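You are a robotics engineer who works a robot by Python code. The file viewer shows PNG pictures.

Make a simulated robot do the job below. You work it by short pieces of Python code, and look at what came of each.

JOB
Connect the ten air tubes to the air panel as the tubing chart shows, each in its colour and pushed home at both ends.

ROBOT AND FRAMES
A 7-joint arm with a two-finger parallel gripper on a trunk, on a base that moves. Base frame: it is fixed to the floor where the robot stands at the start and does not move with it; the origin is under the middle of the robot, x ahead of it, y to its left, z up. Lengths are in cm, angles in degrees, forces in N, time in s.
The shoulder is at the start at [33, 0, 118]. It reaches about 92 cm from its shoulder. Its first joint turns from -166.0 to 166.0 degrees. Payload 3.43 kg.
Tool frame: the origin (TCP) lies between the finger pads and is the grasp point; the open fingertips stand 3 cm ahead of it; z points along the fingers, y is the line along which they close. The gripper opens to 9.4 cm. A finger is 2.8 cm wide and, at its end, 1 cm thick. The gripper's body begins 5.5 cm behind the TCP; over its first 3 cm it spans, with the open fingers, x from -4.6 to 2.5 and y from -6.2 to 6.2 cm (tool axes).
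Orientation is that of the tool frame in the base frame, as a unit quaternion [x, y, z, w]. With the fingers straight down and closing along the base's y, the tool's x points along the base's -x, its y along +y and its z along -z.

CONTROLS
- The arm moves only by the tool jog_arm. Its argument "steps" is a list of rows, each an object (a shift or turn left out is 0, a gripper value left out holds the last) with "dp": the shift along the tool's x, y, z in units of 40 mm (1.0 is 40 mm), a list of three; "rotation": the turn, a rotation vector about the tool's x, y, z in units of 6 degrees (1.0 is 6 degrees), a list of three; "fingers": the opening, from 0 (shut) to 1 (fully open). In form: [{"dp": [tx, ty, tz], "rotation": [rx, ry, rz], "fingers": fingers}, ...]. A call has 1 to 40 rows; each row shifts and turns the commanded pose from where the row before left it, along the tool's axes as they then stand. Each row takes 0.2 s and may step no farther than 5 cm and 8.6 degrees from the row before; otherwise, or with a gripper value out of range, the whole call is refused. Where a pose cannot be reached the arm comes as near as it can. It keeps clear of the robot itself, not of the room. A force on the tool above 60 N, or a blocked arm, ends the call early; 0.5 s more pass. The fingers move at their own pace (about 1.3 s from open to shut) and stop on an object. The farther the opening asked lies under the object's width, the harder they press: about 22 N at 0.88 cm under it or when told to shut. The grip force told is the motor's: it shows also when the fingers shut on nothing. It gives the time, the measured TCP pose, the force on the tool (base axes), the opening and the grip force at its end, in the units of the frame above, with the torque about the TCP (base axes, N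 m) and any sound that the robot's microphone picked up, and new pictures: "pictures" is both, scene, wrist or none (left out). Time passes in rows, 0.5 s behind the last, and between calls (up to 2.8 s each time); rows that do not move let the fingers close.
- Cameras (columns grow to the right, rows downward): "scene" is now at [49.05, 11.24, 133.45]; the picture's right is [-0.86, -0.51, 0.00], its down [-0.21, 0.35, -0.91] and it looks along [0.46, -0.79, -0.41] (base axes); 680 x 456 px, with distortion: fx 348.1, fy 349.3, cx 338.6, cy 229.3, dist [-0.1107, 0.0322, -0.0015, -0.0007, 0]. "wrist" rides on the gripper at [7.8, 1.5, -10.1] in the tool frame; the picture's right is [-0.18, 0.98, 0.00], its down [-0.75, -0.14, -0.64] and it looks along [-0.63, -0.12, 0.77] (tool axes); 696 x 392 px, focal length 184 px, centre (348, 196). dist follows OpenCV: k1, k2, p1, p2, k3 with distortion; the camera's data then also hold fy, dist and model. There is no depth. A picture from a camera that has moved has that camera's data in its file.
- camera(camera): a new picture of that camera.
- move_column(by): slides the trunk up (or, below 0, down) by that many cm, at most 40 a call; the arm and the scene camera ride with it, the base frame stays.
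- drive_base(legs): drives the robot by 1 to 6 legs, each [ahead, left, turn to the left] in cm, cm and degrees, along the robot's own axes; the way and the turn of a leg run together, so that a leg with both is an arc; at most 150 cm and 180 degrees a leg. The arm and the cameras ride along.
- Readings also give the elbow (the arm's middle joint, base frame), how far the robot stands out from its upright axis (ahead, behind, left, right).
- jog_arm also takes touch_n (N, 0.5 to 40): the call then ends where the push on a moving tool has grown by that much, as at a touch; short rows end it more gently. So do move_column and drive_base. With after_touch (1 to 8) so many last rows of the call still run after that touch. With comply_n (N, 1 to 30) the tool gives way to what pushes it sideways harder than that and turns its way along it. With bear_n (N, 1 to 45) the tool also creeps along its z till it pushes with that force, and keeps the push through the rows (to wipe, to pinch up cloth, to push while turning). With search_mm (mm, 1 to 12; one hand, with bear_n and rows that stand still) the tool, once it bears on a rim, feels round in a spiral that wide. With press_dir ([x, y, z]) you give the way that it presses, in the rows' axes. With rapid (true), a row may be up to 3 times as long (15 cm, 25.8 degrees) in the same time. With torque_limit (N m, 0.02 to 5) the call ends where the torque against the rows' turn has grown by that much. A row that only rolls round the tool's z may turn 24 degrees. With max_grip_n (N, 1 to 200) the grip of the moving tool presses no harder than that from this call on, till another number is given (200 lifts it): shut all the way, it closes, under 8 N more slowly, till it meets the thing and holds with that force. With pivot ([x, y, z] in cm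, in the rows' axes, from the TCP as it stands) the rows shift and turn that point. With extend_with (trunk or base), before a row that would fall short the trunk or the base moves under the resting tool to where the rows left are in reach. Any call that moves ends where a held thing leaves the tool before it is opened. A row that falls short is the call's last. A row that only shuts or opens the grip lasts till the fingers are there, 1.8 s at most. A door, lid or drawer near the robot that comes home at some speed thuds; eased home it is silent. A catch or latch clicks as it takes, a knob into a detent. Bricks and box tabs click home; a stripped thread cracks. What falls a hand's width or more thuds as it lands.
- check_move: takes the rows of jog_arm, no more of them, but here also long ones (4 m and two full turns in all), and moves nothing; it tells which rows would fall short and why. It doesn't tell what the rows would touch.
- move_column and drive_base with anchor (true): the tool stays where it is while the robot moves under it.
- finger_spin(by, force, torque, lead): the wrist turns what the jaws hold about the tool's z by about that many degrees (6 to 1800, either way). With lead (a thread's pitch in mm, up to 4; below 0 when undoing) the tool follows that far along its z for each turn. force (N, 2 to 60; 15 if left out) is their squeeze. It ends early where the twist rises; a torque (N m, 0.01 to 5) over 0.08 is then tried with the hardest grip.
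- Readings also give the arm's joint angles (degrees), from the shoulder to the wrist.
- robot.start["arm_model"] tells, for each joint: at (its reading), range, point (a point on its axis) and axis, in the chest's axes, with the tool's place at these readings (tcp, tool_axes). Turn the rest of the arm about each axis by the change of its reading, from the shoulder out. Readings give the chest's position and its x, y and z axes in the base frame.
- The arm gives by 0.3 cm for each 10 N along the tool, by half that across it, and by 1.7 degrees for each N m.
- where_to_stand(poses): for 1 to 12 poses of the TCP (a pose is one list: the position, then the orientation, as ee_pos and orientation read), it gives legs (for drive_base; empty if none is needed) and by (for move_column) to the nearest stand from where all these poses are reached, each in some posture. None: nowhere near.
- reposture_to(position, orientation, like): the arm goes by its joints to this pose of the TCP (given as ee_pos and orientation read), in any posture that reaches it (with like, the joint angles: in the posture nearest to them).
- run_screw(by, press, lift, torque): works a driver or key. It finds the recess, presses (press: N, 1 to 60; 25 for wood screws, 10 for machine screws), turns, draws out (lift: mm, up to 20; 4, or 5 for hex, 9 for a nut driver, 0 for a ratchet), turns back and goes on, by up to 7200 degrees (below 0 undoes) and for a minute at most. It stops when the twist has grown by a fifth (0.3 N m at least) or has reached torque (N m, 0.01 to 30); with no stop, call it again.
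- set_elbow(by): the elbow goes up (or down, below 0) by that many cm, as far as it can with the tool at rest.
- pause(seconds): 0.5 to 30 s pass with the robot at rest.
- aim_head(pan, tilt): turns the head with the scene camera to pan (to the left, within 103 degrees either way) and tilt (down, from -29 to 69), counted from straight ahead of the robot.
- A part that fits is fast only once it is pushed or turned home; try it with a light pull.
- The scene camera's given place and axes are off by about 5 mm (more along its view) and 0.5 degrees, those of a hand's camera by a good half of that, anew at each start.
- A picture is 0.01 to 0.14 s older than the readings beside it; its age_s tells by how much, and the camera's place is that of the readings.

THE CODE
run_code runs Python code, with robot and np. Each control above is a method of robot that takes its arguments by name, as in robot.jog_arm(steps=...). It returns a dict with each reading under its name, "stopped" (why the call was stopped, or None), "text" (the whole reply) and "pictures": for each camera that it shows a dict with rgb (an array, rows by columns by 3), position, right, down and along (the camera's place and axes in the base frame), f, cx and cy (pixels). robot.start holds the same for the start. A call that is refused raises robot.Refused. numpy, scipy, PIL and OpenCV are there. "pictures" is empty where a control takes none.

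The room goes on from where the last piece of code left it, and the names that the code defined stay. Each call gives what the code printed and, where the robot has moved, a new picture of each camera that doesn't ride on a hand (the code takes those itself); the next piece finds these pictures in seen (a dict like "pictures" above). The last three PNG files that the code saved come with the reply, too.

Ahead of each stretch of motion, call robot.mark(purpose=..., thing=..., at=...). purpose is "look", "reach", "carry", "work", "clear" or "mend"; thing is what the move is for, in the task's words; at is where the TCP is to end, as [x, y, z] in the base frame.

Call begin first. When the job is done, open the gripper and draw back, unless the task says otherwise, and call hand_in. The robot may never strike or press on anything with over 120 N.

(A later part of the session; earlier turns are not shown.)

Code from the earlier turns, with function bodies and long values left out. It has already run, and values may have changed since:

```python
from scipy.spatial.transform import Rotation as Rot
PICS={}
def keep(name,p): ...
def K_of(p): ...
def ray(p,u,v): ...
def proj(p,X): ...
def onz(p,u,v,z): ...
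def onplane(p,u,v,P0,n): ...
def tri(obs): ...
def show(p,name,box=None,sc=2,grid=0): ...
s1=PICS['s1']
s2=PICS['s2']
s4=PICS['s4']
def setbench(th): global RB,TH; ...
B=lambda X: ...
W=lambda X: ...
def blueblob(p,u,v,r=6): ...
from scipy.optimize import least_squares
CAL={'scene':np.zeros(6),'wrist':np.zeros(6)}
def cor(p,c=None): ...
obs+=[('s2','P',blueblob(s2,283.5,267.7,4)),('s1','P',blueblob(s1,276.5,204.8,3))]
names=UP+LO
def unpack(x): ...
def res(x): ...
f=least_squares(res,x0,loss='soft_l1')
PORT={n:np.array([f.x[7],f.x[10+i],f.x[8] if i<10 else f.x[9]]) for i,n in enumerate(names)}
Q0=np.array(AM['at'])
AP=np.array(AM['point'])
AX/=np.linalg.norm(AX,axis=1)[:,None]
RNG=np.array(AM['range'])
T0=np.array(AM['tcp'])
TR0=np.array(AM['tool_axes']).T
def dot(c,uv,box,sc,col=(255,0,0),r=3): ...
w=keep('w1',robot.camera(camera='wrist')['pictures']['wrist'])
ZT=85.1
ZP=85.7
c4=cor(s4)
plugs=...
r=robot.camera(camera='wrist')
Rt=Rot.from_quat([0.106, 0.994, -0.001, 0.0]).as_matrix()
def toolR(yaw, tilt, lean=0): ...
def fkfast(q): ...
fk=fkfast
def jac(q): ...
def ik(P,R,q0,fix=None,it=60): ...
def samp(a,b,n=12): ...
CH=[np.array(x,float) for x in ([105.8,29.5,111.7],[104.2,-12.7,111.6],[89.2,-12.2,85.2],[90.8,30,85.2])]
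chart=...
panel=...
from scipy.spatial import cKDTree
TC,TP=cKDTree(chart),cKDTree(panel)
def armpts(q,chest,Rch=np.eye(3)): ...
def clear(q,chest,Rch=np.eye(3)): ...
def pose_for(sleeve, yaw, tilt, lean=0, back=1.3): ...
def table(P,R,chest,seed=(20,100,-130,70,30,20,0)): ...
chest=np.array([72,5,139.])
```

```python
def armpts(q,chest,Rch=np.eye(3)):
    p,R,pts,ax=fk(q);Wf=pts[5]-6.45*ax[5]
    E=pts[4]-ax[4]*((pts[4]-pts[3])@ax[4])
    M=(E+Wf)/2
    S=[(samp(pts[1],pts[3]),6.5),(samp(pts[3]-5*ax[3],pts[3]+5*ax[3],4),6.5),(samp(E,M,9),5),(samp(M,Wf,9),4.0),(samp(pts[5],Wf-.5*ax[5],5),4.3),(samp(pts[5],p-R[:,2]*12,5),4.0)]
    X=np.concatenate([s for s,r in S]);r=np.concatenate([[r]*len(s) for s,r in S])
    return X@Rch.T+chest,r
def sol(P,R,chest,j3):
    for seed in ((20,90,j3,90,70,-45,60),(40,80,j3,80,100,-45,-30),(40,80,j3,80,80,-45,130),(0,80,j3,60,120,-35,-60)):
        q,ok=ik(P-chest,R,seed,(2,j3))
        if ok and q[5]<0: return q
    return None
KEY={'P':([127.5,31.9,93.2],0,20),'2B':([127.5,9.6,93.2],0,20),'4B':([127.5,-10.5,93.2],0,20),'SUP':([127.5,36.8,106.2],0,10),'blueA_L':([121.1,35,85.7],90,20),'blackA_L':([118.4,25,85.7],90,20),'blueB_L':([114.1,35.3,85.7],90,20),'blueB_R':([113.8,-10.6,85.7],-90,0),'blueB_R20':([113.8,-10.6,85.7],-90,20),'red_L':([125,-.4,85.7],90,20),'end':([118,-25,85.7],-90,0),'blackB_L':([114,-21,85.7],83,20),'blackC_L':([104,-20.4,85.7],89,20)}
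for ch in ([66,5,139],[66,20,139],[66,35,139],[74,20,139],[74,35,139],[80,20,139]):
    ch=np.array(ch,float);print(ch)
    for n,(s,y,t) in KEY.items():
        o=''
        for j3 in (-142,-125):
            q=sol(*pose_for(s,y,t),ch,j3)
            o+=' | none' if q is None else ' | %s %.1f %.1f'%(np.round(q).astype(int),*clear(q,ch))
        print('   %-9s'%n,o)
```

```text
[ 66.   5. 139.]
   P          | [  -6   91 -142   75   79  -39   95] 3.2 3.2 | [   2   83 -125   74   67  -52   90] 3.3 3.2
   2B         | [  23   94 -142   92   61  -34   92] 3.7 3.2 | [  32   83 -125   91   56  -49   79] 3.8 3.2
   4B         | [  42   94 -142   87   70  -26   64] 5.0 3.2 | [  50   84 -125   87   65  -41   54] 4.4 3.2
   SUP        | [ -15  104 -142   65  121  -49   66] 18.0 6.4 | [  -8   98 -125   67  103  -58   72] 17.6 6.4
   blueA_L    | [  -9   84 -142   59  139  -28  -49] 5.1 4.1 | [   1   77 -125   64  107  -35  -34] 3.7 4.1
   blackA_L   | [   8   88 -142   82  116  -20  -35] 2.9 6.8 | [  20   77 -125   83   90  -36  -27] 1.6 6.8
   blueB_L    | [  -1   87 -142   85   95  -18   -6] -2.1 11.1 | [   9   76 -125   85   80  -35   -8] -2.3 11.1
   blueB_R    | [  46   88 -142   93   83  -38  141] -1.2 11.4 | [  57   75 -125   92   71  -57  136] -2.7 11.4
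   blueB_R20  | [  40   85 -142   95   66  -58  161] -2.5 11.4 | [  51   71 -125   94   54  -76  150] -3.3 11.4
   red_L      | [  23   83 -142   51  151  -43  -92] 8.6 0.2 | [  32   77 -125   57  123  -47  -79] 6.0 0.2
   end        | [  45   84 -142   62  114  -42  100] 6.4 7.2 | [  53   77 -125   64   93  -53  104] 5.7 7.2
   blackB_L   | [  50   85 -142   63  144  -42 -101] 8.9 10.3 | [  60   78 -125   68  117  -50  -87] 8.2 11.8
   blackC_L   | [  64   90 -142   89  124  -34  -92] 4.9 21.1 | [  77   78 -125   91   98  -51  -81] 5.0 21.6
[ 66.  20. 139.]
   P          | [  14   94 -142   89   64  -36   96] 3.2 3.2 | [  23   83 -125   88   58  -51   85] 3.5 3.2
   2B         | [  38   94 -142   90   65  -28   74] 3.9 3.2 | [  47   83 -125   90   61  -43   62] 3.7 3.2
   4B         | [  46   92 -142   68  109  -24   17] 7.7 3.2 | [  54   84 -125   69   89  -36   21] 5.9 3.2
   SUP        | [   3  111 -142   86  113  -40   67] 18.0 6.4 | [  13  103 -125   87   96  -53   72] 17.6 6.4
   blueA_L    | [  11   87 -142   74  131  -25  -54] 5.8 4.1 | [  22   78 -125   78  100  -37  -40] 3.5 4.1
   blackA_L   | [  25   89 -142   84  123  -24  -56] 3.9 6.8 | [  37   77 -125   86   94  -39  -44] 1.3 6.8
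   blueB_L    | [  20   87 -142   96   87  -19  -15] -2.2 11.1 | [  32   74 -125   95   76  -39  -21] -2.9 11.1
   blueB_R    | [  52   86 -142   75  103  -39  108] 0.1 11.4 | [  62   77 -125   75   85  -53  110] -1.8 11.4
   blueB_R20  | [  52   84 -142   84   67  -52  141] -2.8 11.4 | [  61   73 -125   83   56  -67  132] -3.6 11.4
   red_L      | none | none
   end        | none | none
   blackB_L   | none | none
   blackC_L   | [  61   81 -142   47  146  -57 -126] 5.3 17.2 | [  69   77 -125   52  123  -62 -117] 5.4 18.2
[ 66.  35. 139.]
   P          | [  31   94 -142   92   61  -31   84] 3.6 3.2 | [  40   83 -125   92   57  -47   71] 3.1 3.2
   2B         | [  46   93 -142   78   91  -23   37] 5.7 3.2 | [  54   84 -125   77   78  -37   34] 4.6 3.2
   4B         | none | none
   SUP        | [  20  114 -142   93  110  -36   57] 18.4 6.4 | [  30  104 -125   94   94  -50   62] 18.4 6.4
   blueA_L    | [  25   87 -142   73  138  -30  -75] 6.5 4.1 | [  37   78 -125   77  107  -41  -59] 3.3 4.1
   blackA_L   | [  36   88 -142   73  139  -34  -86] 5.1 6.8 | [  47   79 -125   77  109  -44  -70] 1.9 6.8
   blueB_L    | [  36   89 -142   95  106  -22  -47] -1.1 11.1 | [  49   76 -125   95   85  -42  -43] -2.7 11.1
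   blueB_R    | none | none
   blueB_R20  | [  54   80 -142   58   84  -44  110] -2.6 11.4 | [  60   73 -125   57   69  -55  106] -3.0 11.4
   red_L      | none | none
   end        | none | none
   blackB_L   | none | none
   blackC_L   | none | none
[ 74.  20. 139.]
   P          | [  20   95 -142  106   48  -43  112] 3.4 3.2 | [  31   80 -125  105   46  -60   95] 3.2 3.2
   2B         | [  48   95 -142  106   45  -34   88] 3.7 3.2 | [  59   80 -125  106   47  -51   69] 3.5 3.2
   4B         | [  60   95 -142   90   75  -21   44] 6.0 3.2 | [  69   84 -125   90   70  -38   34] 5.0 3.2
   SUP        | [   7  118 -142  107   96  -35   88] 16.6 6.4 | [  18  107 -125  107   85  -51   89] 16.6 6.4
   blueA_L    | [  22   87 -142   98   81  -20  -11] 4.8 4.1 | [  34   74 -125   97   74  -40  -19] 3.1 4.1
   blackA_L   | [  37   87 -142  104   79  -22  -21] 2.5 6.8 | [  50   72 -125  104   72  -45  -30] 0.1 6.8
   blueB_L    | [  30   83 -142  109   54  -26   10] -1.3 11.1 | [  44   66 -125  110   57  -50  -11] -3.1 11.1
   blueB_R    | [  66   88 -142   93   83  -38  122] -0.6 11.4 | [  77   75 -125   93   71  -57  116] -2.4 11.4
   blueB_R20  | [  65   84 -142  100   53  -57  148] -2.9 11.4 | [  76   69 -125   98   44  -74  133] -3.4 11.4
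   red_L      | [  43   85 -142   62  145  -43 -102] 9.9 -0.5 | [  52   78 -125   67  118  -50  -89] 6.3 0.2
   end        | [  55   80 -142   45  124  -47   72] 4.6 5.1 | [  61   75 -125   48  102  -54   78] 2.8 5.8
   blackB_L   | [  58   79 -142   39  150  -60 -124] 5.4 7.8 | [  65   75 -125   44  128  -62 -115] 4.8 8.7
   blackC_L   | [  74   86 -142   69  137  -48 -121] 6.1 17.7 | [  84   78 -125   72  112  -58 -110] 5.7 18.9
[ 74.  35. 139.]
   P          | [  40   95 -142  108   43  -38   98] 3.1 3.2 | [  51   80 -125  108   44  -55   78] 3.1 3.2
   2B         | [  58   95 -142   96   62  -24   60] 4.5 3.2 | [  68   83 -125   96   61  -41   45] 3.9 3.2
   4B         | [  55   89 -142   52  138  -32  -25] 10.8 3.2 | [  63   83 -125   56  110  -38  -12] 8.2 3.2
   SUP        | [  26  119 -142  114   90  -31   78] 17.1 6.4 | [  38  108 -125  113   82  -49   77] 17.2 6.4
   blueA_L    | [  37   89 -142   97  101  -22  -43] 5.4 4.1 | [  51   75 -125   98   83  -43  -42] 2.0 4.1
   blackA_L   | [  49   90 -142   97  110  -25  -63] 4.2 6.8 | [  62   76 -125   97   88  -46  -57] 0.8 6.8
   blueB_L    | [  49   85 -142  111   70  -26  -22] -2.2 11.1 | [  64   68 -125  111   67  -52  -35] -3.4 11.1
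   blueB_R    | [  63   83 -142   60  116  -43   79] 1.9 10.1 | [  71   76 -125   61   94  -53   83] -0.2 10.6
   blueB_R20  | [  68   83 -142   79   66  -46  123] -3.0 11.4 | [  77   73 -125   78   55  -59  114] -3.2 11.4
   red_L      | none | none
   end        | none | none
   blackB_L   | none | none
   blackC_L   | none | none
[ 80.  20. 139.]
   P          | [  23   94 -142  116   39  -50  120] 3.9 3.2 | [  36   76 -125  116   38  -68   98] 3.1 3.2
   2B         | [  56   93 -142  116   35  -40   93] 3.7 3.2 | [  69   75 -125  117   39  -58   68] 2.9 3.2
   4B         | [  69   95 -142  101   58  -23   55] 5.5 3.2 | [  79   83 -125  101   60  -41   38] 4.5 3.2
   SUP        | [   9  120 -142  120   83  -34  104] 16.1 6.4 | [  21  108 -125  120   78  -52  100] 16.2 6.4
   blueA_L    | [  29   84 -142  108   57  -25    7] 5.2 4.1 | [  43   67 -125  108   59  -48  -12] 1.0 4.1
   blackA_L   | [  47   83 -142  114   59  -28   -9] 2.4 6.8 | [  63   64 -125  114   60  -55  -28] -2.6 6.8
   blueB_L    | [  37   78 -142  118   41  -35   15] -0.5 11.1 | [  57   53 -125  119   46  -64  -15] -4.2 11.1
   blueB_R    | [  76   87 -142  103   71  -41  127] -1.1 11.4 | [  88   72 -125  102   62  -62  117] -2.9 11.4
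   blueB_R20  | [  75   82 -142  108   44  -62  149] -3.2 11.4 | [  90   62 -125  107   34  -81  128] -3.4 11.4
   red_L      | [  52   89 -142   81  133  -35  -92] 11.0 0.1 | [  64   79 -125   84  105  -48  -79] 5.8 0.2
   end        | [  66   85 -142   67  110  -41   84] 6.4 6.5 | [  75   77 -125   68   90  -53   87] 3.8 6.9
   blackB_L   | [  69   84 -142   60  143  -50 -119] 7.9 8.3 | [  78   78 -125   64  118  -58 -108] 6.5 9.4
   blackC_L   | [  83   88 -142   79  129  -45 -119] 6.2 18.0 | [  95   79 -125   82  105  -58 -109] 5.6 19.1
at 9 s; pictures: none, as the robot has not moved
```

```python
def sol2(P,R,chest,j3):
    for seed in ((20,90,j3,90,-110,45,-60),(40,80,j3,80,-80,45,130),(40,80,j3,80,-80,45,-50),(0,80,j3,60,-50,35,100)):
        q,ok=ik(P-chest,R,seed,(2,j3))
        if ok and q[5]>0: return q
    return None
KEY['blueC_L']=([91.1,-20.7,85.7],90,20);KEY['yelF']=([142.5,-41,85.7],-9,20);KEY['5']=([127.5,-18.7,93.2],0,20)
for ch in ([66,-5,139],[70,5,139],[76,0,139],[70,20,139]):
    ch=np.array(ch,float);print(ch)
    for n,(s,y,t) in KEY.items():
        o=''
        for j3 in (-142,-125,-110):
            q=sol2(*pose_for(s,y,t),ch,j3)
            o+=' | none' if q is None else ' | %s %.1f %.1f'%(np.round(q).astype(int),*clear(q,ch))
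        print('   %-9s'%n,o)
```

```text
5.8 | [  33   78 -125   73 -108   68  -38] 4.5 6.0 | [  40   68 -110   74 -123   80  -43] 1.8 6.4
   red_L      | [  24   76 -142   44  -29   44   83] 6.1 0.2 | [  27   71 -125   40  -50   51   89] 4.8 0.3 | [  28   66 -110   38  -67   56   91] 3.6 0.1
   end        | [  44   82 -142   54  -60   45  -89] 14.5 7.2 | [  49   76 -125   52  -80   54  -86] 14.5 7.2 | [  53   69 -110   52  -96   62  -85] 14.5 7.2
   blackB_L   | [  55   81 -142   64  -40   40   78] 14.6 12.7 | [  60   73 -125   61  -64   50   86] 14.6 12.7 | [  64   65 -110   60  -81   59   89] 14.6 12.7
   blackC_L   | [  66   83 -142   82  -57   35   83] 10.1 21.6 | [  75   72 -125   80  -79   51   91] 10.1 21.6 | [  82   61 -110   80  -96   66   91] 10.1 21.6
   blueC_L    | [  85   83 -142   98  -80   36   92] 10.5 34.3 | [ 100   67 -125   98  -99   59   92] 10.5 34.3 | [ 115   46 -110  100 -117   84   84] 10.5 34.3
   yelF       | none | none | none
   5          | [  39   92 -142   65  -68   27 -161] 12.5 3.2 | [  45   85 -125   64  -87   38 -157] 12.5 3.2 | [  50   77 -110   64 -101   48 -158] 12.5 3.2
[ 70.   5. 139.]
   P          | [  -6   92 -142   61  -81   39 -109] 10.0 3.2 | [   0   86 -125   61  -98   49 -109] 10.0 3.2 | [   5   78 -110   61 -111   58 -112] 7.5 3.2
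   2B         | [  21   97 -142   78  -93   30 -115] 10.6 3.2 | [  30   88 -125   79 -106   43 -119] 10.6 3.2 | [  37   78 -110   79 -117   56 -125] 8.1 3.2
   4B         | [  44   95 -142   73  -76   24 -154] 11.3 3.2 | [  52   86 -125   73  -94   37 -152] 11.3 3.2 | [  57   77 -110   73 -107   49 -155] 9.5 3.2
   SUP        | [  -9  103 -142   56  -53   53 -129] 18.4 6.4 | [  -5   97 -125   54  -71   61 -125] 18.4 6.4 | [  -2   91 -110   54  -86   69 -124] 15.4 6.4
   blueA_L    | [   1   79 -142   56  -37   30  116] 8.0 1.1 | [   6   73 -125   52  -62   38  124] 3.9 0.2 | [   9   66 -110   51  -80   46  128] 1.2 -0.1
   blackA_L   | [  16   82 -142   71  -49   25  117] 7.4 3.6 | [  23   74 -125   68  -74   38  127] 4.9 2.6 | [  28   65 -110   68  -91   49  129] 1.5 2.4
   blueB_L    | [   3   83 -142   71  -55   22  135] 5.0 6.2 | [  10   74 -125   69  -79   35  144] 4.9 5.5 | [  15   65 -110   69  -96   47  145] 1.0 5.4
   blueB_R    | [  50   87 -142   77  -79   39  -66] 5.7 8.7 | [  59   77 -125   77  -97   53  -66] 5.3 8.6 | [  66   66 -110   78 -111   67  -69] 4.1 9.0
   blueB_R20  | [  39   88 -142   80 -101   53  -38] 5.7 6.0 | [  49   78 -125   81 -116   68  -43] 3.6 6.4 | [  58   66 -110   83 -130   81  -52] 0.1 7.2
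   red_L      | [  37   78 -142   53  -34   43   77] 5.9 0.2 | [  42   72 -125   49  -56   51   84] 4.1 0.3 | [  44   66 -110   48  -73   58   88] 2.2 0.2
   end        | [  54   81 -142   51  -58   46 -102] 13.4 7.2 | [  59   75 -125   49  -78   54  -99] 13.0 7.2 | [  62   69 -110   49  -94   62  -98] 12.5 7.2
   blackB_L   | [  64   80 -142   58  -39   46   65] 14.6 12.7 | [  69   73 -125   55  -61   55   72] 14.6 12.7 | [  72   66 -110   54  -78   64   75] 14.6 12.7
   blackC_L   | [  77   83 -142   76  -53   42   66] 10.1 21.6 | [  84   73 -125   73  -74   56   74] 10.1 21.6 | [  90   63 -110   73  -91   68   76] 10.1 21.6
   blueC_L    | [  96   83 -142   90  -70   42   69] 10.5 34.3 | [ 107   71 -125   89  -89   61   73] 10.5 34.3 | [ 116   56 -110   90 -106   79   70] 10.5 34.3
   yelF       | none | none | none
   5          | none | [  57   84 -125   65  -82   36 -172] 12.5 3.2 | [  62   76 -110   65  -98   47 -172] 12.5 3.2
[ 76.   0. 139.]
   P          | [ -12   94 -142   67  -87   41  -95] 10.0 3.2 | [  -5   87 -125   68 -102   52  -96] 10.0 3.2 | [   0   78 -110   68 -115   62 -100] 9.0 3.2
   2B         | [  16  100 -142   90 -107   34  -91] 10.6 3.2 | [  27   89 -125   91 -116   49 -101] 10.6 3.2 | [  36   76 -110   92 -125   62 -111] 7.7 3.2
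   4B         | [  42   99 -142   89 -102   25 -121] 11.3 3.2 | [  54   89 -125   90 -110   40 -130] 11.3 3.2 | [  62   75 -110   91 -119   55 -140] 11.3 3.2
   SUP        | [ -15  106 -142   63  -56   51 -118] 18.4 6.4 | [  -9   99 -125   62  -74   60 -113] 18.4 6.4 | [  -6   92 -110   61  -88   69 -112] 17.4 6.4
   blueA_L    | [  -4   81 -142   63  -48   24  132] 10.8 -0.6 | [   2   74 -125   61  -73   35  142] 5.7 -1.3 | [   6   66 -110   60  -90   45  144] 0.9 -1.5
   blackA_L   | [  11   84 -142   79  -64   20  140] 9.3 1.5 | [  19   74 -125   77  -87   36  147] 5.4 1.0 | [  26   63 -110   78 -102   50  145] -1.3 1.1
   blueB_L    | [  -5   84 -142   76  -69   19  158] 5.0 4.7 | [   4   75 -125   75  -90   33  163] 5.0 4.5 | [  10   64 -110   75 -105   47  160] -0.2 4.6
   blueB_R    | [  50   88 -142   92  -95   38  -45] 5.7 6.5 | [  63   76 -125   92 -109   57  -51] 5.7 7.0 | [  73   60 -110   93 -122   75  -60] 5.6 7.9
   blueB_R20  | [  37   88 -142   93 -109   57  -21] 5.7 4.9 | [  51   75 -125   95 -123   75  -31] 5.2 5.5 | [  63   59 -110   97 -138   91  -45] 1.0 6.6
   red_L      | [  40   82 -142   71  -46   33   92] 10.6 0.0 | [  47   73 -125   69  -70   45  102] 8.8 -1.1 | [  52   64 -110   68  -87   56  104] 6.6 -1.4
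   end        | [  59   86 -142   72  -74   40  -83] 14.5 7.2 | [  67   77 -125   71  -92   53  -81] 14.5 7.1 | [  73   67 -110   72 -107   65  -84] 14.5 7.2
   blackB_L   | [  71   83 -142   77  -52   37   78] 14.6 12.7 | [  79   73 -125   75  -75   51   86] 14.6 12.7 | [  84   62 -110   74  -92   64   88] 14.6 12.7
   blackC_L   | [  84   83 -142   90  -68   37   80] 10.1 21.6 | [  95   71 -125   89  -89   56   85] 10.1 21.6 | [ 104   56 -110   90 -105   75   83] 10.1 21.6
   blueC_L    | [ 105   82 -142  102  -86   42   79] 10.5 34.3 | [ 122   65 -125  102 -103   68   77] 10.5 34.3 | [ 142   40 -110  104 -125   98   63] 10.5 34.3
   yelF       | none | none | none
   5          | [  52   97 -142   83  -88   22 -146] 12.5 3.2 | [  62   87 -125   84 -101   37 -149] 12.5 3.2 | [  69   76 -110   84 -112   51 -155] 12.5 3.2
[ 70.  20. 139.]
   P          | [  12   96 -142   75  -91   33 -110] 10.0 3.2 | [  21   88 -125   76 -105   46 -112] 10.0 3.2 | [  27   78 -110   76 -117   57 -118] 7.6 3.2
   2B         | [  39   96 -142   76  -83   25 -141] 10.6 3.2 | [  47   87 -125   76  -99   38 -142] 10.6 3.2 | [  53   77 -110   77 -111   51 -146] 7.0 3.2
   4B         | [  55   89 -142   58  -49   28  164] 7.8 3.2 | [  60   82 -125   55  -71   37  171] 7.0 3.2 | none
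   SUP        | [   9  110 -142   75  -58   44 -133] 18.4 6.4 | [  15  102 -125   73  -75   55 -127] 18.4 6.4 | [  20   93 -110   73  -89   66 -126] 16.9 6.4
   blueA_L    | [  21   81 -142   67  -43   29  106] 7.1 2.2 | [  27   73 -125   64  -68   40  116] 4.8 1.1 | [  31   65 -110   63  -86   51  119] 1.2 0.8
   blackA_L   | [  35   82 -142   74  -49   29  101] 4.7 5.6 | [  42   73 -125   71  -73   42  111] 1.8 4.4 | [  47   63 -110   71  -90   55  113] -1.9 4.2
   blueB_L    | [  25   84 -142   81  -62   23  125] 5.0 7.1 | [  33   73 -125   80  -85   38  133] 2.3 6.4 | [  40   62 -110   80 -101   53  132] -2.4 6.5
   blueB_R    | [  60   83 -142   60  -65   43  -98] 1.8 11.4 | [  66   76 -125   59  -84   53  -95] 1.1 11.4 | [  70   69 -110   59 -100   63  -95] 0.1 11.4
   blueB_R20  | [  53   86 -142   69  -97   47  -61] 4.3 8.2 | [  61   78 -125   70 -113   60  -65] 2.0 8.6 | [  68   69 -110   71 -126   70  -71] -0.5 9.3
   red_L      | [  42   72 -142   27  -27   60   57] 1.9 0.2 | [  43   68 -125   24  -45   65   60] 0.5 0.2 | [  44   65 -110   21  -61   68   61] -0.6 0.2
   end        | none | none | none
   blackB_L   | none | none | none
   blackC_L   | [  75   76 -142   42  -38   61   40] 10.1 21.6 | [  78   71 -125   39  -57   67   44] 10.1 21.6 | [  80   66 -110   38  -73   72   46] 10.1 21.6
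   blueC_L    | [  93   81 -142   62  -49   55   40] 10.5 34.3 | [  99   73 -125   60  -70   65   45] 10.5 34.3 | [ 103   66 -110   59  -86   74   47] 10.5 34.3
   yelF       | none | none | none
   5          | [  56   83 -142   41  -35   36  143] 8.1 3.2 | [  59   78 -125   38  -56   42  148] 7.2 3.2 | [  61   74 -110   36  -73   47  151] 6.2 3.2
at 9 s; pictures: none, as the robot has not moved
```

```python
K2={k:KEY[k] for k in ['blueA_L','blackA_L','blueB_L','2B','P']};K2['1A']=([127.5,24.2,93.2],0,20)
for ch in ([70,45,138],[72,55,138],[76,55,138],[76,62,138],[76,55,141]):
    ch=np.array(ch,float);print(ch)
    for n,(s,y,t) in K2.items():
        o=''
        for j3 in (-145,-135,-120):
            q=sol(*pose_for(s,y,t),ch,j3)
            o+=' | none' if q is None else ' | %s %.1f %.1f'%(np.round(q).astype(int),*clear(q,ch))
        print('   %-9s'%n,o)
ch=np.array([66.5,-36,137.7])
for j3 in (-145,-135,-120,-105):
    print(sol(np.array([118,-48,122.]),toolR(90,20),ch,j3))
```

```text
[ 70.  45. 138.]
   blueA_L    | [  36   91 -145   78  142  -31  -86] 7.6 4.1 | [  44   86 -135   81  121  -36  -74] 5.5 4.1 | [  53   76 -120   83   99  -49  -65] 1.7 4.1
   blackA_L   | [  45   90 -145   72  146  -38 -100] 6.1 5.8 | [  52   86 -135   75  127  -42  -89] 4.2 6.8 | [  61   77 -120   78  105  -53  -80] 1.3 6.8
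   blueB_L    | [  46   93 -145   98  116  -22  -64] 0.6 11.1 | [  55   86 -135   99   98  -33  -56] -1.1 11.1 | [  66   72 -120   99   83  -53  -56] -3.2 11.1
   2B         | [  51   95 -145   72  117  -22    8] 8.2 3.2 | [  57   91 -135   73  101  -28   14] 6.9 3.2 | [  63   83 -120   73   85  -40   16] 5.2 3.2
   P          | [  44   98 -145   98   55  -26   82] 3.8 3.2 | [  49   92 -135   98   57  -35   72] 3.8 3.2 | [  57   80 -120   98   55  -50   59] 2.6 3.2
   1A         | [  49   98 -145   93   66  -22   65] 3.6 3.2 | [  54   92 -135   93   66  -31   57] 3.9 3.2 | [  62   81 -120   93   61  -46   47] 3.0 3.2
[ 72.  55. 138.]
   blueA_L    | [  44   89 -145   70  147  -39 -101] 7.8 3.1 | [  51   85 -135   73  129  -42  -90] 5.7 4.1 | [  59   77 -120   76  107  -53  -81] 2.1 4.1
   blackA_L   | [  50   86 -145   56  151  -49 -115] 5.8 4.1 | [  55   83 -135   59  136  -51 -107] 4.5 4.9 | [  62   77 -120   63  115  -58  -99] 2.0 5.9
   blueB_L    | [  54   93 -145   90  131  -29  -89] 2.5 11.1 | [  62   87 -135   92  112  -37  -78] 0.3 11.1 | [  73   75 -120   93   92  -54  -72] -2.0 11.1
   2B         | [  50   88 -145   43  147  -36  -30] 10.1 3.2 | [  55   86 -135   47  130  -37  -22] 9.1 3.2 | [  60   82 -120   51  109  -42  -14] 7.0 3.2
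   P          | [  53   98 -145   95   64  -21   64] 4.9 3.2 | [  59   92 -135   95   64  -31   56] 4.7 3.2 | [  66   81 -120   95   61  -46   44] 3.4 3.2
   1A         | [  55   97 -145   87   86  -19   38] 5.4 3.2 | [  61   92 -135   86   80  -28   35] 5.1 3.2 | [  67   82 -120   86   72  -42   30] 3.8 3.2
[ 76.  55. 138.]
   blueA_L    | [  50   92 -145   82  139  -33  -95] 8.3 3.8 | [  57   87 -135   85  120  -39  -84] 5.8 4.1 | [  67   76 -120   86   98  -53  -76] 1.5 4.1
   blackA_L   | [  56   89 -145   69  146  -43 -112] 6.6 4.5 | [  62   85 -135   72  129  -47 -102] 4.8 5.5 | [  71   77 -120   74  108  -57  -94] 1.7 6.5
   blueB_L    | [  60   93 -145   99  119  -26  -80] 1.7 11.1 | [  69   86 -135  100  102  -37  -72] -0.3 11.1 | [  81   72 -120  100   85  -57  -70] -2.4 11.1
   2B         | [  58   93 -145   60  139  -28  -23] 10.6 3.2 | [  63   90 -135   64  119  -31  -12] 9.0 3.2 | [  70   83 -120   65   99  -40   -6] 6.7 3.2
   P          | [  58   98 -145  102   52  -23   72] 4.3 3.2 | [  65   92 -135  103   56  -33   61] 4.2 3.2 | [  73   79 -120  103   55  -49   46] 2.9 3.2
   1A         | [  61   98 -145   95   70  -19   50] 4.6 3.2 | [  67   93 -135   95   70  -28   42] 4.7 3.2 | [  74   81 -120   94   66  -44   33] 3.5 3.2
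[ 76.  62. 138.]
   blueA_L    | [  52   89 -145   68  147  -42 -109] 8.0 2.2 | [  58   85 -135   71  130  -46  -99] 5.8 3.3 | [  66   77 -120   74  108  -56  -90] 2.2 4.1
   blackA_L   | [  55   83 -145   47  152  -57 -124] 5.4 3.1 | [  59   81 -135   50  138  -58 -118] 4.2 3.7 | [  65   76 -120   54  118  -63 -111] 2.1 4.5
   blueB_L    | [  62   92 -145   87  134  -34 -100] 3.3 10.0 | [  70   87 -135   89  116  -41  -90] 1.3 11.1 | [  80   75 -120   90   96  -57  -83] -1.2 11.1
   2B         | none | none | none
   P          | [  61   98 -145   95   68  -19   52] 6.0 3.2 | [  67   93 -135   95   68  -29   44] 5.8 3.2 | [  74   81 -120   95   64  -44   34] 4.4 3.2
   1A         | [  60   97 -145   83  102  -18   17] 7.3 3.2 | [  67   93 -135   84   91  -26   19] 6.2 3.2 | [  74   83 -120   83   79  -40   17] 4.7 3.2
[ 76.  55. 141.]
   blueA_L    | [  49   87 -145   77  139  -33  -97] 8.4 3.6 | [  57   82 -135   80  119  -39  -85] 6.0 4.1 | [  66   72 -120   81   97  -53  -78] 1.9 4.1
   blackA_L   | [  55   84 -145   63  146  -44 -114] 6.8 4.3 | [  61   81 -135   66  129  -47 -105] 5.0 5.2 | [  69   73 -120   69  107  -57  -97] 2.1 6.2
   blueB_L    | [  60   89 -145   95  116  -27  -81] 1.7 11.1 | [  69   82 -135   96  100  -38  -73] -0.2 11.1 | [  80   68 -120   96   83  -57  -72] -2.3 11.1
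   2B         | [  56   89 -145   55  140  -28  -26] 10.6 3.2 | [  62   86 -135   58  120  -31  -15] 9.4 3.2 | [  68   79 -120   60   99  -39   -8] 7.2 3.2
   P          | [  58   94 -145   99   50  -24   72] 4.3 3.2 | [  65   87 -135   99   53  -33   59] 4.3 3.2 | [  73   74 -120   99   52  -49   44] 2.9 3.2
   1A         | [  61   94 -145   91   68  -19   50] 4.6 3.2 | [  67   88 -135   91   68  -28   42] 4.7 3.2 | [  74   77 -120   91   63  -43   31] 3.6 3.2
None
None
None
[  60.24  113.92 -105.     99.99  130.96  -62.42  -64.25]
at 9 s; pictures: none, as the robot has not moved
```

```python
S={}
def upd(r):
    S['r']=r;S['P']=B(r['ee_pos']);S['R']=RB.T@Rot.from_quat(r['orientation']).as_matrix()
    S['q']=np.array(r['joint angles']);S['chest']=B(r['chest position']);S['Rch']=RB.T@np.array(r['chest axes']).T
    S['F']=B(r['contact_force']);S['g']=r['grip_width']
    return r
def angles(R):
    y=R[:,1]; 
    Rn=R@np.diag([-1.,1,-1]); e=Rot.from_matrix(Rn).as_euler('ZXY',degrees=True)
    return np.array([e[0],-e[2],e[1]])  # yaw, tilt, lean
def rep(r=None):
    r=r or S['r']
    c=clear(S['q'],S['chest'],S['Rch'])
    extra=[l for l in r['text'].split('\n') if l.split(':')[0] not in ('time_s','ee_pos','orientation','contact_force','moment','grip_width','finger_force','joint angles','elbow','trunk travel left (down, up)','robot x, y, heading','stands out','chest position','chest axes','head pan, tilt')]
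    print('t %.1f P'%r['time_s'],S['P'],'ytl',angles(S['R']),'F',S['F'],'M',B(r['moment']),'g',r['grip_width'],r['finger_force'],'\n   q',S['q'],'chest',S['chest'],'clr %.1f %.1f'%c,'stopped:',r['stopped'],extra)
def mark(p,t,at): robot.mark(purpose=p,thing=t,at=[round(float(v),1) for v in W(at)])
mark('reach','blue tube behind the chart',[91,-24,129])
r=upd(robot.drive_base(legs=[[1.0,44,0]]));rep()
keep('s5',r['pictures']['scene'])
show(PICS['s5'],'a.png')
```

```text
t 11.6 P [ 91.63 -24.56 129.07] ytl [-0.89 -0.    0.  ] F [0.49 0.1  0.  ] M [ 0.03  0.01 -0.02] g 9.4 0.1 
   q [ 105.3   82.8  -62.6  131.6  103.3 -115.1   27.4] chest [ 67.93   7.73 137.7 ] clr 30.1 45.3 stopped: None []
at 12 s; pictures: scene, a.png
```

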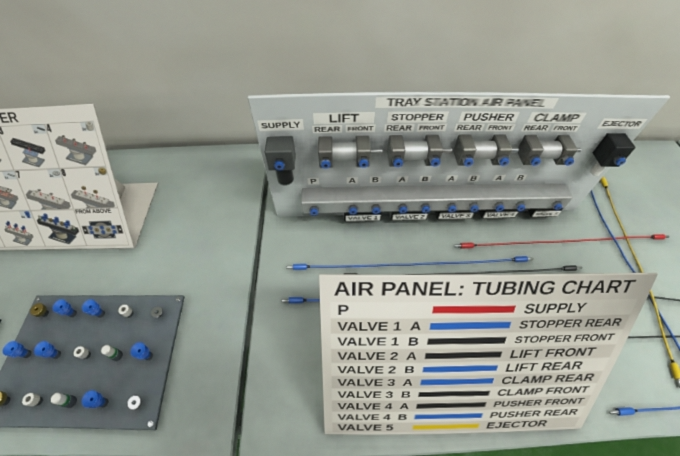

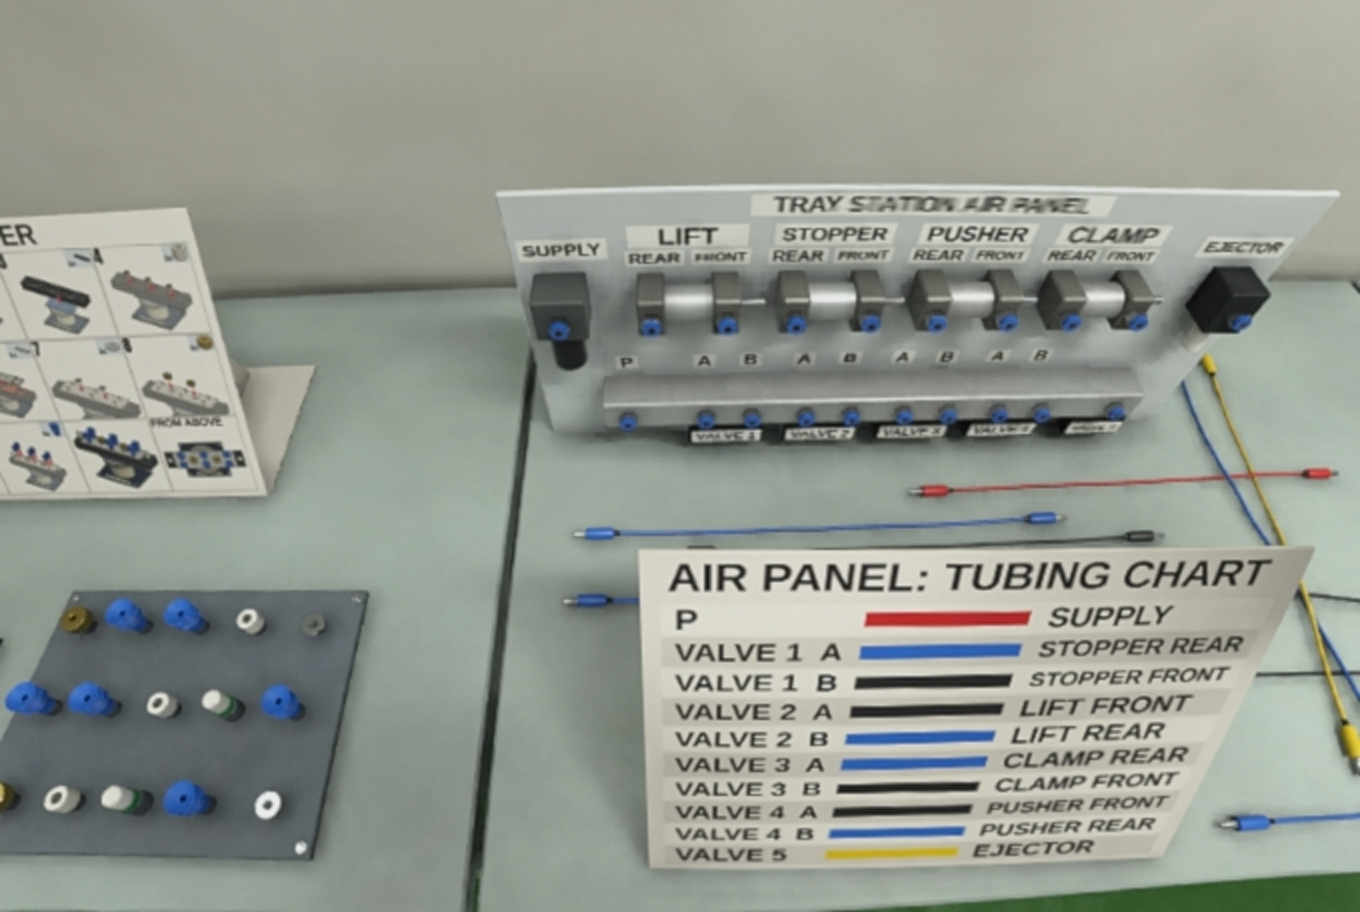

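```python
s5=PICS['s5'];c5=cor(s5)
for n in names:
    uv=proj(c5,W(PORT[n]));m=blueblob(s5,*uv);obs.append(('s5',n,m))
    print(n,np.array(m)-uv,end=';')
def res(x):
    c,P=unpack(x);cp={k:cor(PICS[k],c) for k in ['s0','s1','s2','s3','s4','s5']}
    r=[(proj(cp[k],P[n])-np.array(uv))/0.4 for k,n,uv in obs]
    return np.r_[np.concatenate(r),c[:3]/np.array([.4,.4,.6]),c[3:]/0.5]
f=least_squares(res,f.x,loss='soft_l1');print('\n',f.x, np.sqrt(np.mean(f.fun**2))*.4)
CAL['scene']=f.x[:6].copy();setbench(np.radians(f.x[6]));upd(S['r'])
PORT={n:np.array([f.x[7],f.x[10+i],f.x[8] if i<10 else f.x[9]]) for i,n in enumerate(names)}
w2=keep('w2',robot.camera(camera='wrist')['pictures']['wrist']);show(w2,'a.png')
print(S['R'].T@(B(w2['position'])-S['P']))
c5=cor(s5)
for k,(a,b) in {'blueA_L':((286,267),(307,266.5)),'blueB_L':((281.5,300.5),(304,300.3))}.items():
    print(k,B(onz(c5,*a,ZP)),B(onz(c5,*b,ZP)))
print(B(tri([(c5,297.5+2,266.8),(cor(s4),100,261)])[0]))
print('chartTL',B(tri([(c5,319.3,274.3),(cor(s2),288,262.5),(cor(s1),278,167)])[0]),'TR',B(tri([(c5,657,273),(cor(s4),307.5,273.5),(cor(s1),510,158)])[0]))
```

```text
SUPPLY [-0.09 -0.05];LIFT_R [0.12 0.06];LIFT_F [-0.09 -0.07];STOP_R [ 0.15 -0.08];STOP_F [ 0.16 -0.03];PUSH_R [0.19 0.17];PUSH_F [ 0.27 -0.1 ];CLAMP_R [0.26 0.01];CLAMP_F [0.24 0.14];EJECT [0.15 0.05];P [ 0.07 -0.1 ];1A [ 0.13 -0.11];1B [0.24 0.12];2A [ 0.19 -0.09];2B [ 0.08 -0.07];3A [ 0.29 -0.08];3B [0.31 0.12];4A [0.17 0.28];4B [0.14 0.36];5 [ 0.47 -0.1 ];
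 [ -0.56   0.06   0.58  -0.26  -0.11   0.62 -11.88 129.3  106.34  93.32  36.9   29.13  22.72  16.91  10.5    4.7   -1.7   -7.51 -13.9  -24.1   31.93  24.2
  19.61  14.2    9.62   4.21  -0.39  -5.81 -10.4  -18.63] 0.12054249156863245
[  7.66   1.34 -10.13]
blueA_L [121.1   37.94  85.7 ] [121.11  33.66  85.7 ]
blueB_L [113.82  38.38  85.7 ] [113.77  34.05  85.7 ]
[120.95  35.15  86.01]
chartTL [105.82  29.6  111.68] TR [104.31 -12.42 111.63]
at 12 s; pictures: a.png
```

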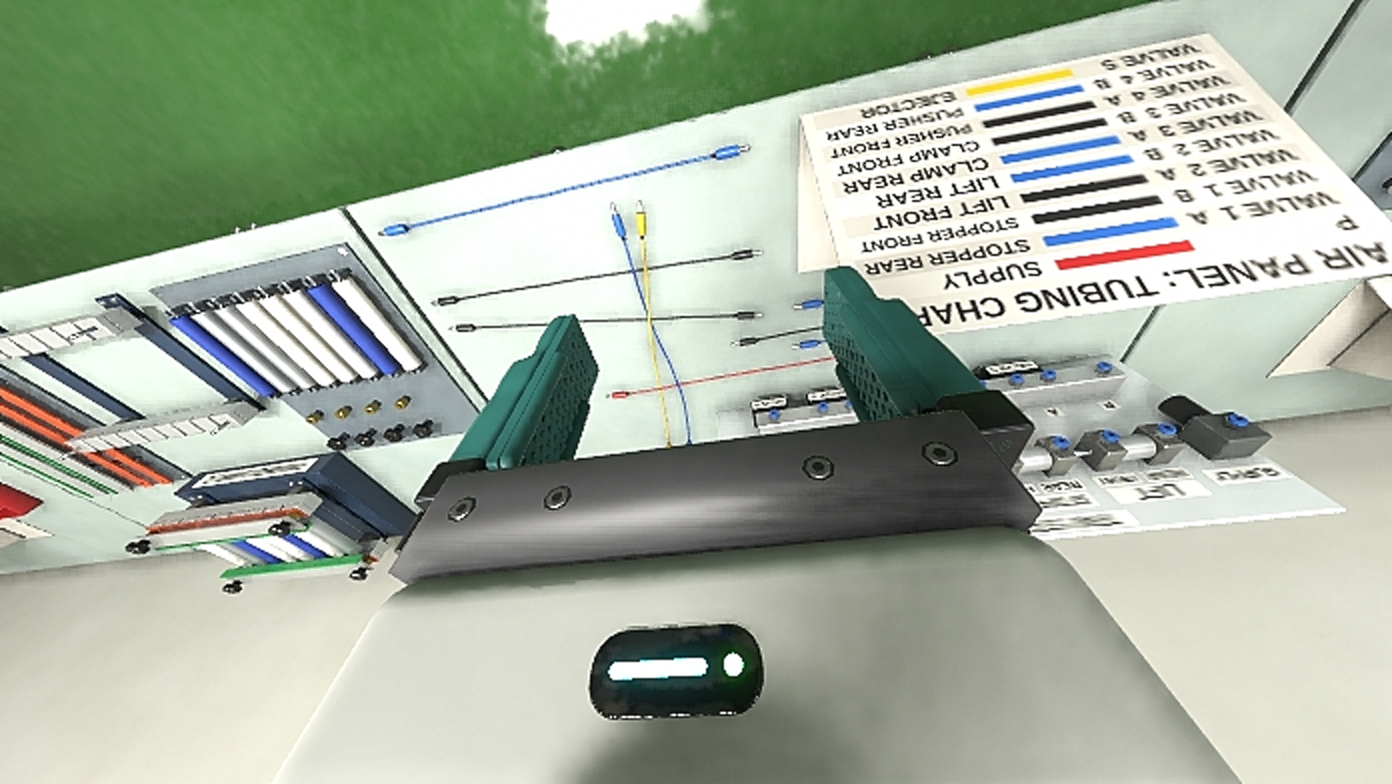

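```python
def quat(R): return [float(v) for v in Rot.from_matrix(RB@R).as_quat()]
def ikb(P,R,q0,fix=None): return ik(S['Rch'].T@(P-S['chest']),S['Rch'].T@R,q0,fix)
def fkb(q):
    p,R,pts,ax=fk(q);return S['Rch']@p+S['chest'],S['Rch']@R
def jpath(q1,n=10):
    for t in np.linspace(0,1,n+1):
        q=S['q']+(q1-S['q'])*t;p,R=fkb(q);print('  ',p,'z',R[:,2],'clr %.1f %.1f'%clear(q,S['chest'],S['Rch']))
print(fkb(S['q'])[0]-S['P'])
Ph=np.array([120.5,28,119.]);Rh=toolR(90,20)
for j3 in (-145,-135,-125,-115):
    q,ok=ikb(Ph,Rh,(0,110,j3,80,130,-55,-30),(2,j3));print(q,ok)
q,ok=ikb(Ph,Rh,(0,110,-130,80,130,-55,-30),(2,-130));jpath(q)
```

```text
[ 0.05 -0.02 -0.02]
[   2.34  124.   -145.     96.25  164.    -34.62  -61.04] False
[   9.3   124.   -135.     98.51  154.18  -35.45  -49.6 ] False
[  16.14  124.   -125.    100.76  139.3   -38.35  -38.71] False
[  22.22  117.33 -115.    102.77  125.24  -44.07  -29.16] True
   [ 91.69 -24.54 129.05] z [ 0. -0. -1.] clr 30.1 45.3
   [ 97.71 -18.97 126.79] z [-0.05  0.1  -0.99] clr 24.7 38.4
   [102.21 -12.89 124.58] z [-0.12  0.19 -0.97] clr 20.8 32.6
   [105.46  -6.75 122.48] z [-0.2   0.24 -0.95] clr 18.5 27.8
   [107.81  -0.84 120.53] z [-0.26  0.28 -0.92] clr 17.0 24.0
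   [109.63   4.68 118.76] z [-0.3   0.3  -0.91] clr 15.9 21.0
   [111.23   9.78 117.25] z [-0.31  0.31 -0.9 ] clr 15.2 18.7
   [112.91  14.52 116.1 ] z [-0.29  0.32 -0.9 ] clr 15.0 16.9
   [114.83  19.05 115.5 ] z [-0.24  0.32 -0.92] clr 15.3 15.5
   [117.07  23.55 115.67] z [-0.16  0.33 -0.93] clr 16.3 14.7
   [119.56  28.23 116.89] z [-0.04  0.35 -0.93] clr 17.9 14.6
at 12 s; pictures: none, as the robot has not moved
```

```python
Ph=np.array([120.5,27,120.]);q,ok=ikb(Ph,Rh,(20,115,-114,100,125,-45,-30),(2,-114));print(q,ok)
mark('reach','blue tube, first plug',Ph)
r=upd(robot.reposture_to(position=list(W(Ph)),orientation=quat(Rh),like=[float(v) for v in q]));rep()
def wpic(name=None):
    p=robot.camera(camera='wrist')['pictures']['wrist'];p=dict(p);p['P']=S['P'].copy();p['R']=S['R'].copy();p['g']=S['g']
    name=name or 'w%d'%len(PICS);PICS[name]=p;p['name']=name;return p
def spic(name=None):
    p=dict(robot.camera(camera='scene')['pictures']['scene']);p['P']=S['P'].copy();p['R']=S['R'].copy();p['g']=S['g']
    name=name or 's%d'%len(PICS);PICS[name]=p;p['name']=name;return p
w=wpic();show(w,'a.png');print(w['name'],S['R'].T@(B(w['position'])-S['P']))
```

```text
[  23.79  118.3  -114.    103.12  126.56  -44.99  -30.53] True
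t 15.1 P [120.54  26.97 120.  ] ytl [89.93 19.9   0.03] F [-0.02  0.1   0.2 ] M [-0.01 -0.   -0.01] g 9.4 0.0 
   q [  27.7  110.8 -105.6  104.2  115.9  -52.2  -24.1] chest [ 67.93   7.76 137.73] clr 20.7 16.4 stopped: None []
w8 [  7.95   1.59 -10.12]
at 15 s; pictures: scene, a.png
```

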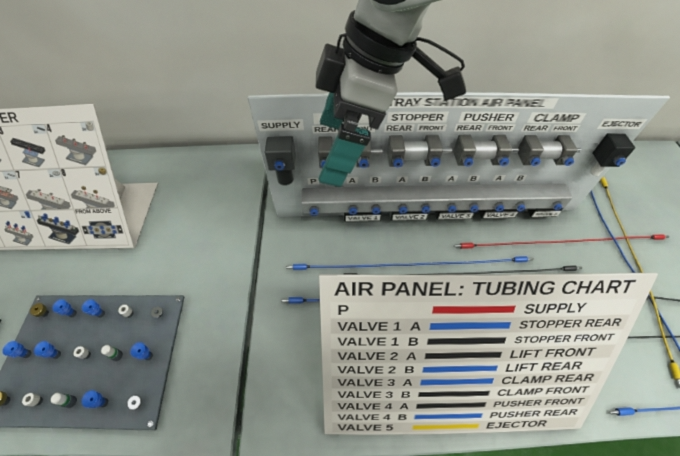

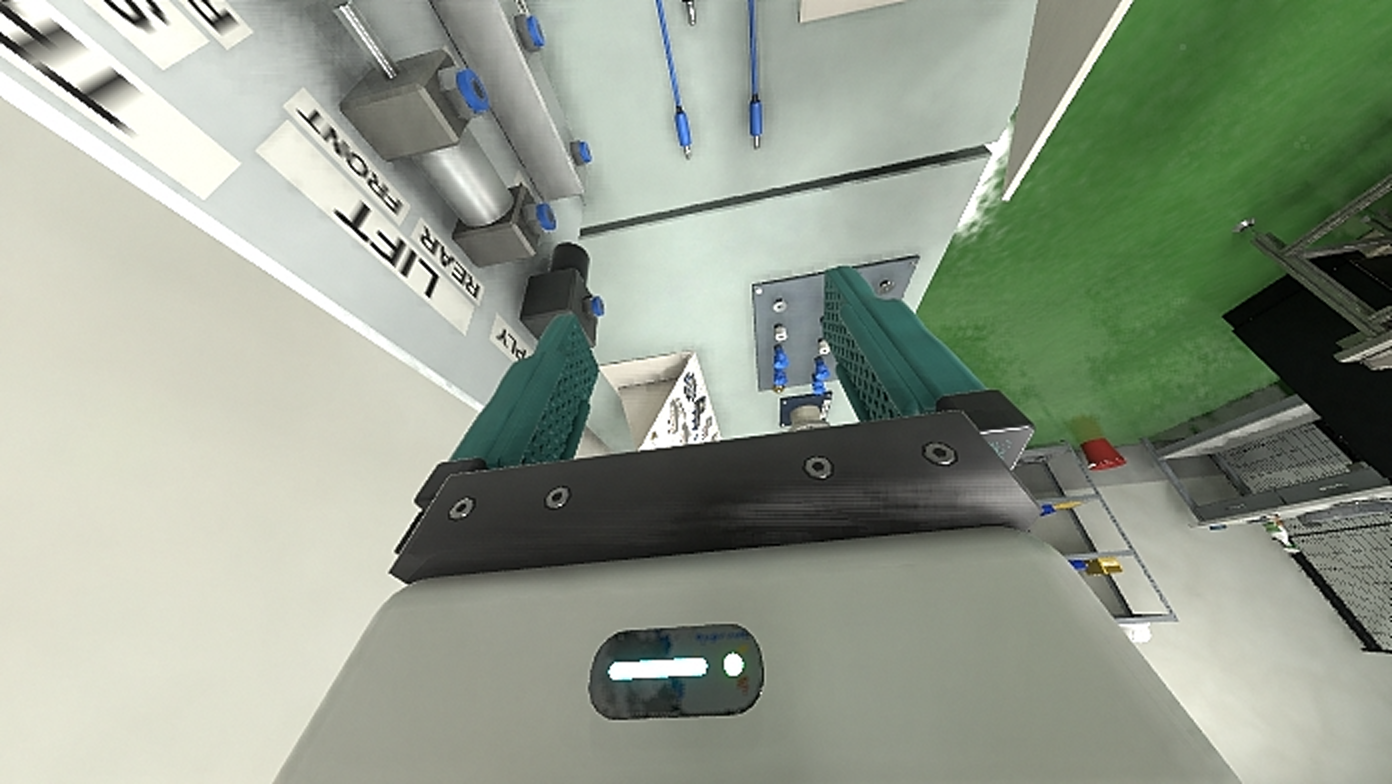

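```python
from scipy.spatial.transform import Slerp
from scipy.interpolate import PchipInterpolator
def traj(wps,v=4.0,w=7.5,P0=None,R0=None,ease=True):
    # wps: list of (P,R); smooth curve through them; returns poses of the rows
    Ps=[S['P'] if P0 is None else P0]+[np.array(x[0],float) for x in wps];Rs=[S['R'] if R0 is None else R0]+[x[1] for x in wps]
    rv=[np.zeros(3)];s=[0]
    for i in range(1,len(Ps)):
        a=np.degrees(Rot.from_matrix(Rs[i-1].T@Rs[i]).magnitude())
        s.append(s[-1]+max(np.linalg.norm(Ps[i]-Ps[i-1])/v,a/w,1e-3))
    s=np.array(s);fp=PchipInterpolator(s,np.array(Ps)) if len(Ps)>2 else (lambda t:np.array([Ps[0]+(Ps[1]-Ps[0])*x/s[1] for x in t]))
    fr=Slerp(s,Rot.from_matrix(np.array(Rs)))
    tt=np.linspace(0,s[-1],400);PP=fp(tt);RR=fr(tt)
    d=np.maximum(np.linalg.norm(np.diff(PP,axis=0),axis=1)/v,np.degrees((RR[:-1].inv()*RR[1:]).magnitude())/w);c=np.r_[0,np.cumsum(d+1e-9)]
    L=c[-1]
    if ease and L>1.2:
        n=int(np.ceil(L+0.9));wt=np.ones(n);wt[0]=0.6;wt[-1]=0.5
    else: n=max(1,int(np.ceil(L)));wt=np.ones(n)
    u=np.cumsum(wt)/wt.sum()*L;t=np.clip(np.interp(u,c,tt),0,s[-1])
    return [(Ps[0],Rs[0])]+list(zip(fp(t),fr(t).as_matrix()))
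def rows_of(poses,g=None):
    rows=[]
    for i in range(1,len(poses)):
        (P0,R0),(P1,R1)=poses[i-1],poses[i]
        row={'dp':[float(x) for x in R0.T@(P1-P0)/4],'rotation':[float(x) for x in np.degrees(Rot.from_matrix(R0.T@R1).as_rotvec())/6]}
        if g is not None and i==1: row['fingers']=float(g/9.4)
        rows.append(row)
    return rows
def go(wps,g=None,v=4.0,w=7.5,**kw):
    poses=traj(wps,v,w);rows=rows_of(poses,g)
    r=upd(robot.jog_arm(steps=rows,**kw));rep()
    print('   rows',len(rows),'err',S['P']-poses[-1][0],'%.2f deg'%np.degrees(Rot.from_matrix(S['R'].T@poses[-1][1]).magnitude()))
    return r
def predict(poses,j3=None,q=None):
    q=S['q'].copy() if q is None else q;out=[]
    for P,R in poses[1:]:
        q,ok=ikb(P,R,q,None if j3 is None else (2,j3));out.append((ok,q.copy(),clear(q,S['chest'],S['Rch'])))
    print('  pred ok',all(o[0] for o in out),'q_end',out[-1][1],'min clr %.1f %.1f'%(min(o[2][0] for o in out),min(o[2][1] for o in out)),'qmin',np.min([o[1] for o in out],0).round(),'qmax',np.max([o[1] for o in out],0).round())
    return out
Pg,Rg=pose_for([121.1,35.1,85.7],90,20);print(Pg)
P1=Pg+np.array([0,-3,15]);predict(traj([(P1,Rg)]));predict(traj([(P1,Rg),(Pg,Rg)]))
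mark('reach','blue tube, first plug',Pg)
go([(P1,Rg)],g=3.0)
w=wpic();show(w,'a.png');print(w['name'],S['R'].T@(B(w['position'])-S['P']))
```

```text
[121.1   34.09  88.5 ]
  pred ok True q_end [  17.     96.42 -120.21   96.01  101.58  -40.25  -19.61] min clr 10.5 6.8 qmin [  17.   96. -120.   96.  102.  -51.  -23.] qmax [  27.  109. -108.  104.  114.  -40.  -20.]
  pred ok True q_end [   7.33   79.26 -125.82   76.58   96.76  -34.16  -24.41] min clr 4.0 4.1 qmin [   7.   79. -126.   77.   97.  -50.  -24.] qmax [  26.  109. -108.  104.  114.  -34.  -19.]
t 17.2 P [121.04  31.18 103.26] ytl [90.08 20.15 -0.05] F [-0.31 -0.47  0.1 ] M [-0.    0.02  0.02] g 2.97 0.1 
   q [  17.1   95.4 -120.2   95.6  100.7  -40.1  -19.7] chest [ 67.92   7.79 138.15] clr 10.3 6.6 stopped: None ["joints allow a turn about the tool's z of: [220.0, -150.0]"]
   rows 6 err [-0.06  0.09 -0.24] 0.17 deg
w9 [  7.88   1.41 -10.09]
at 17 s; pictures: scene, a.png
```

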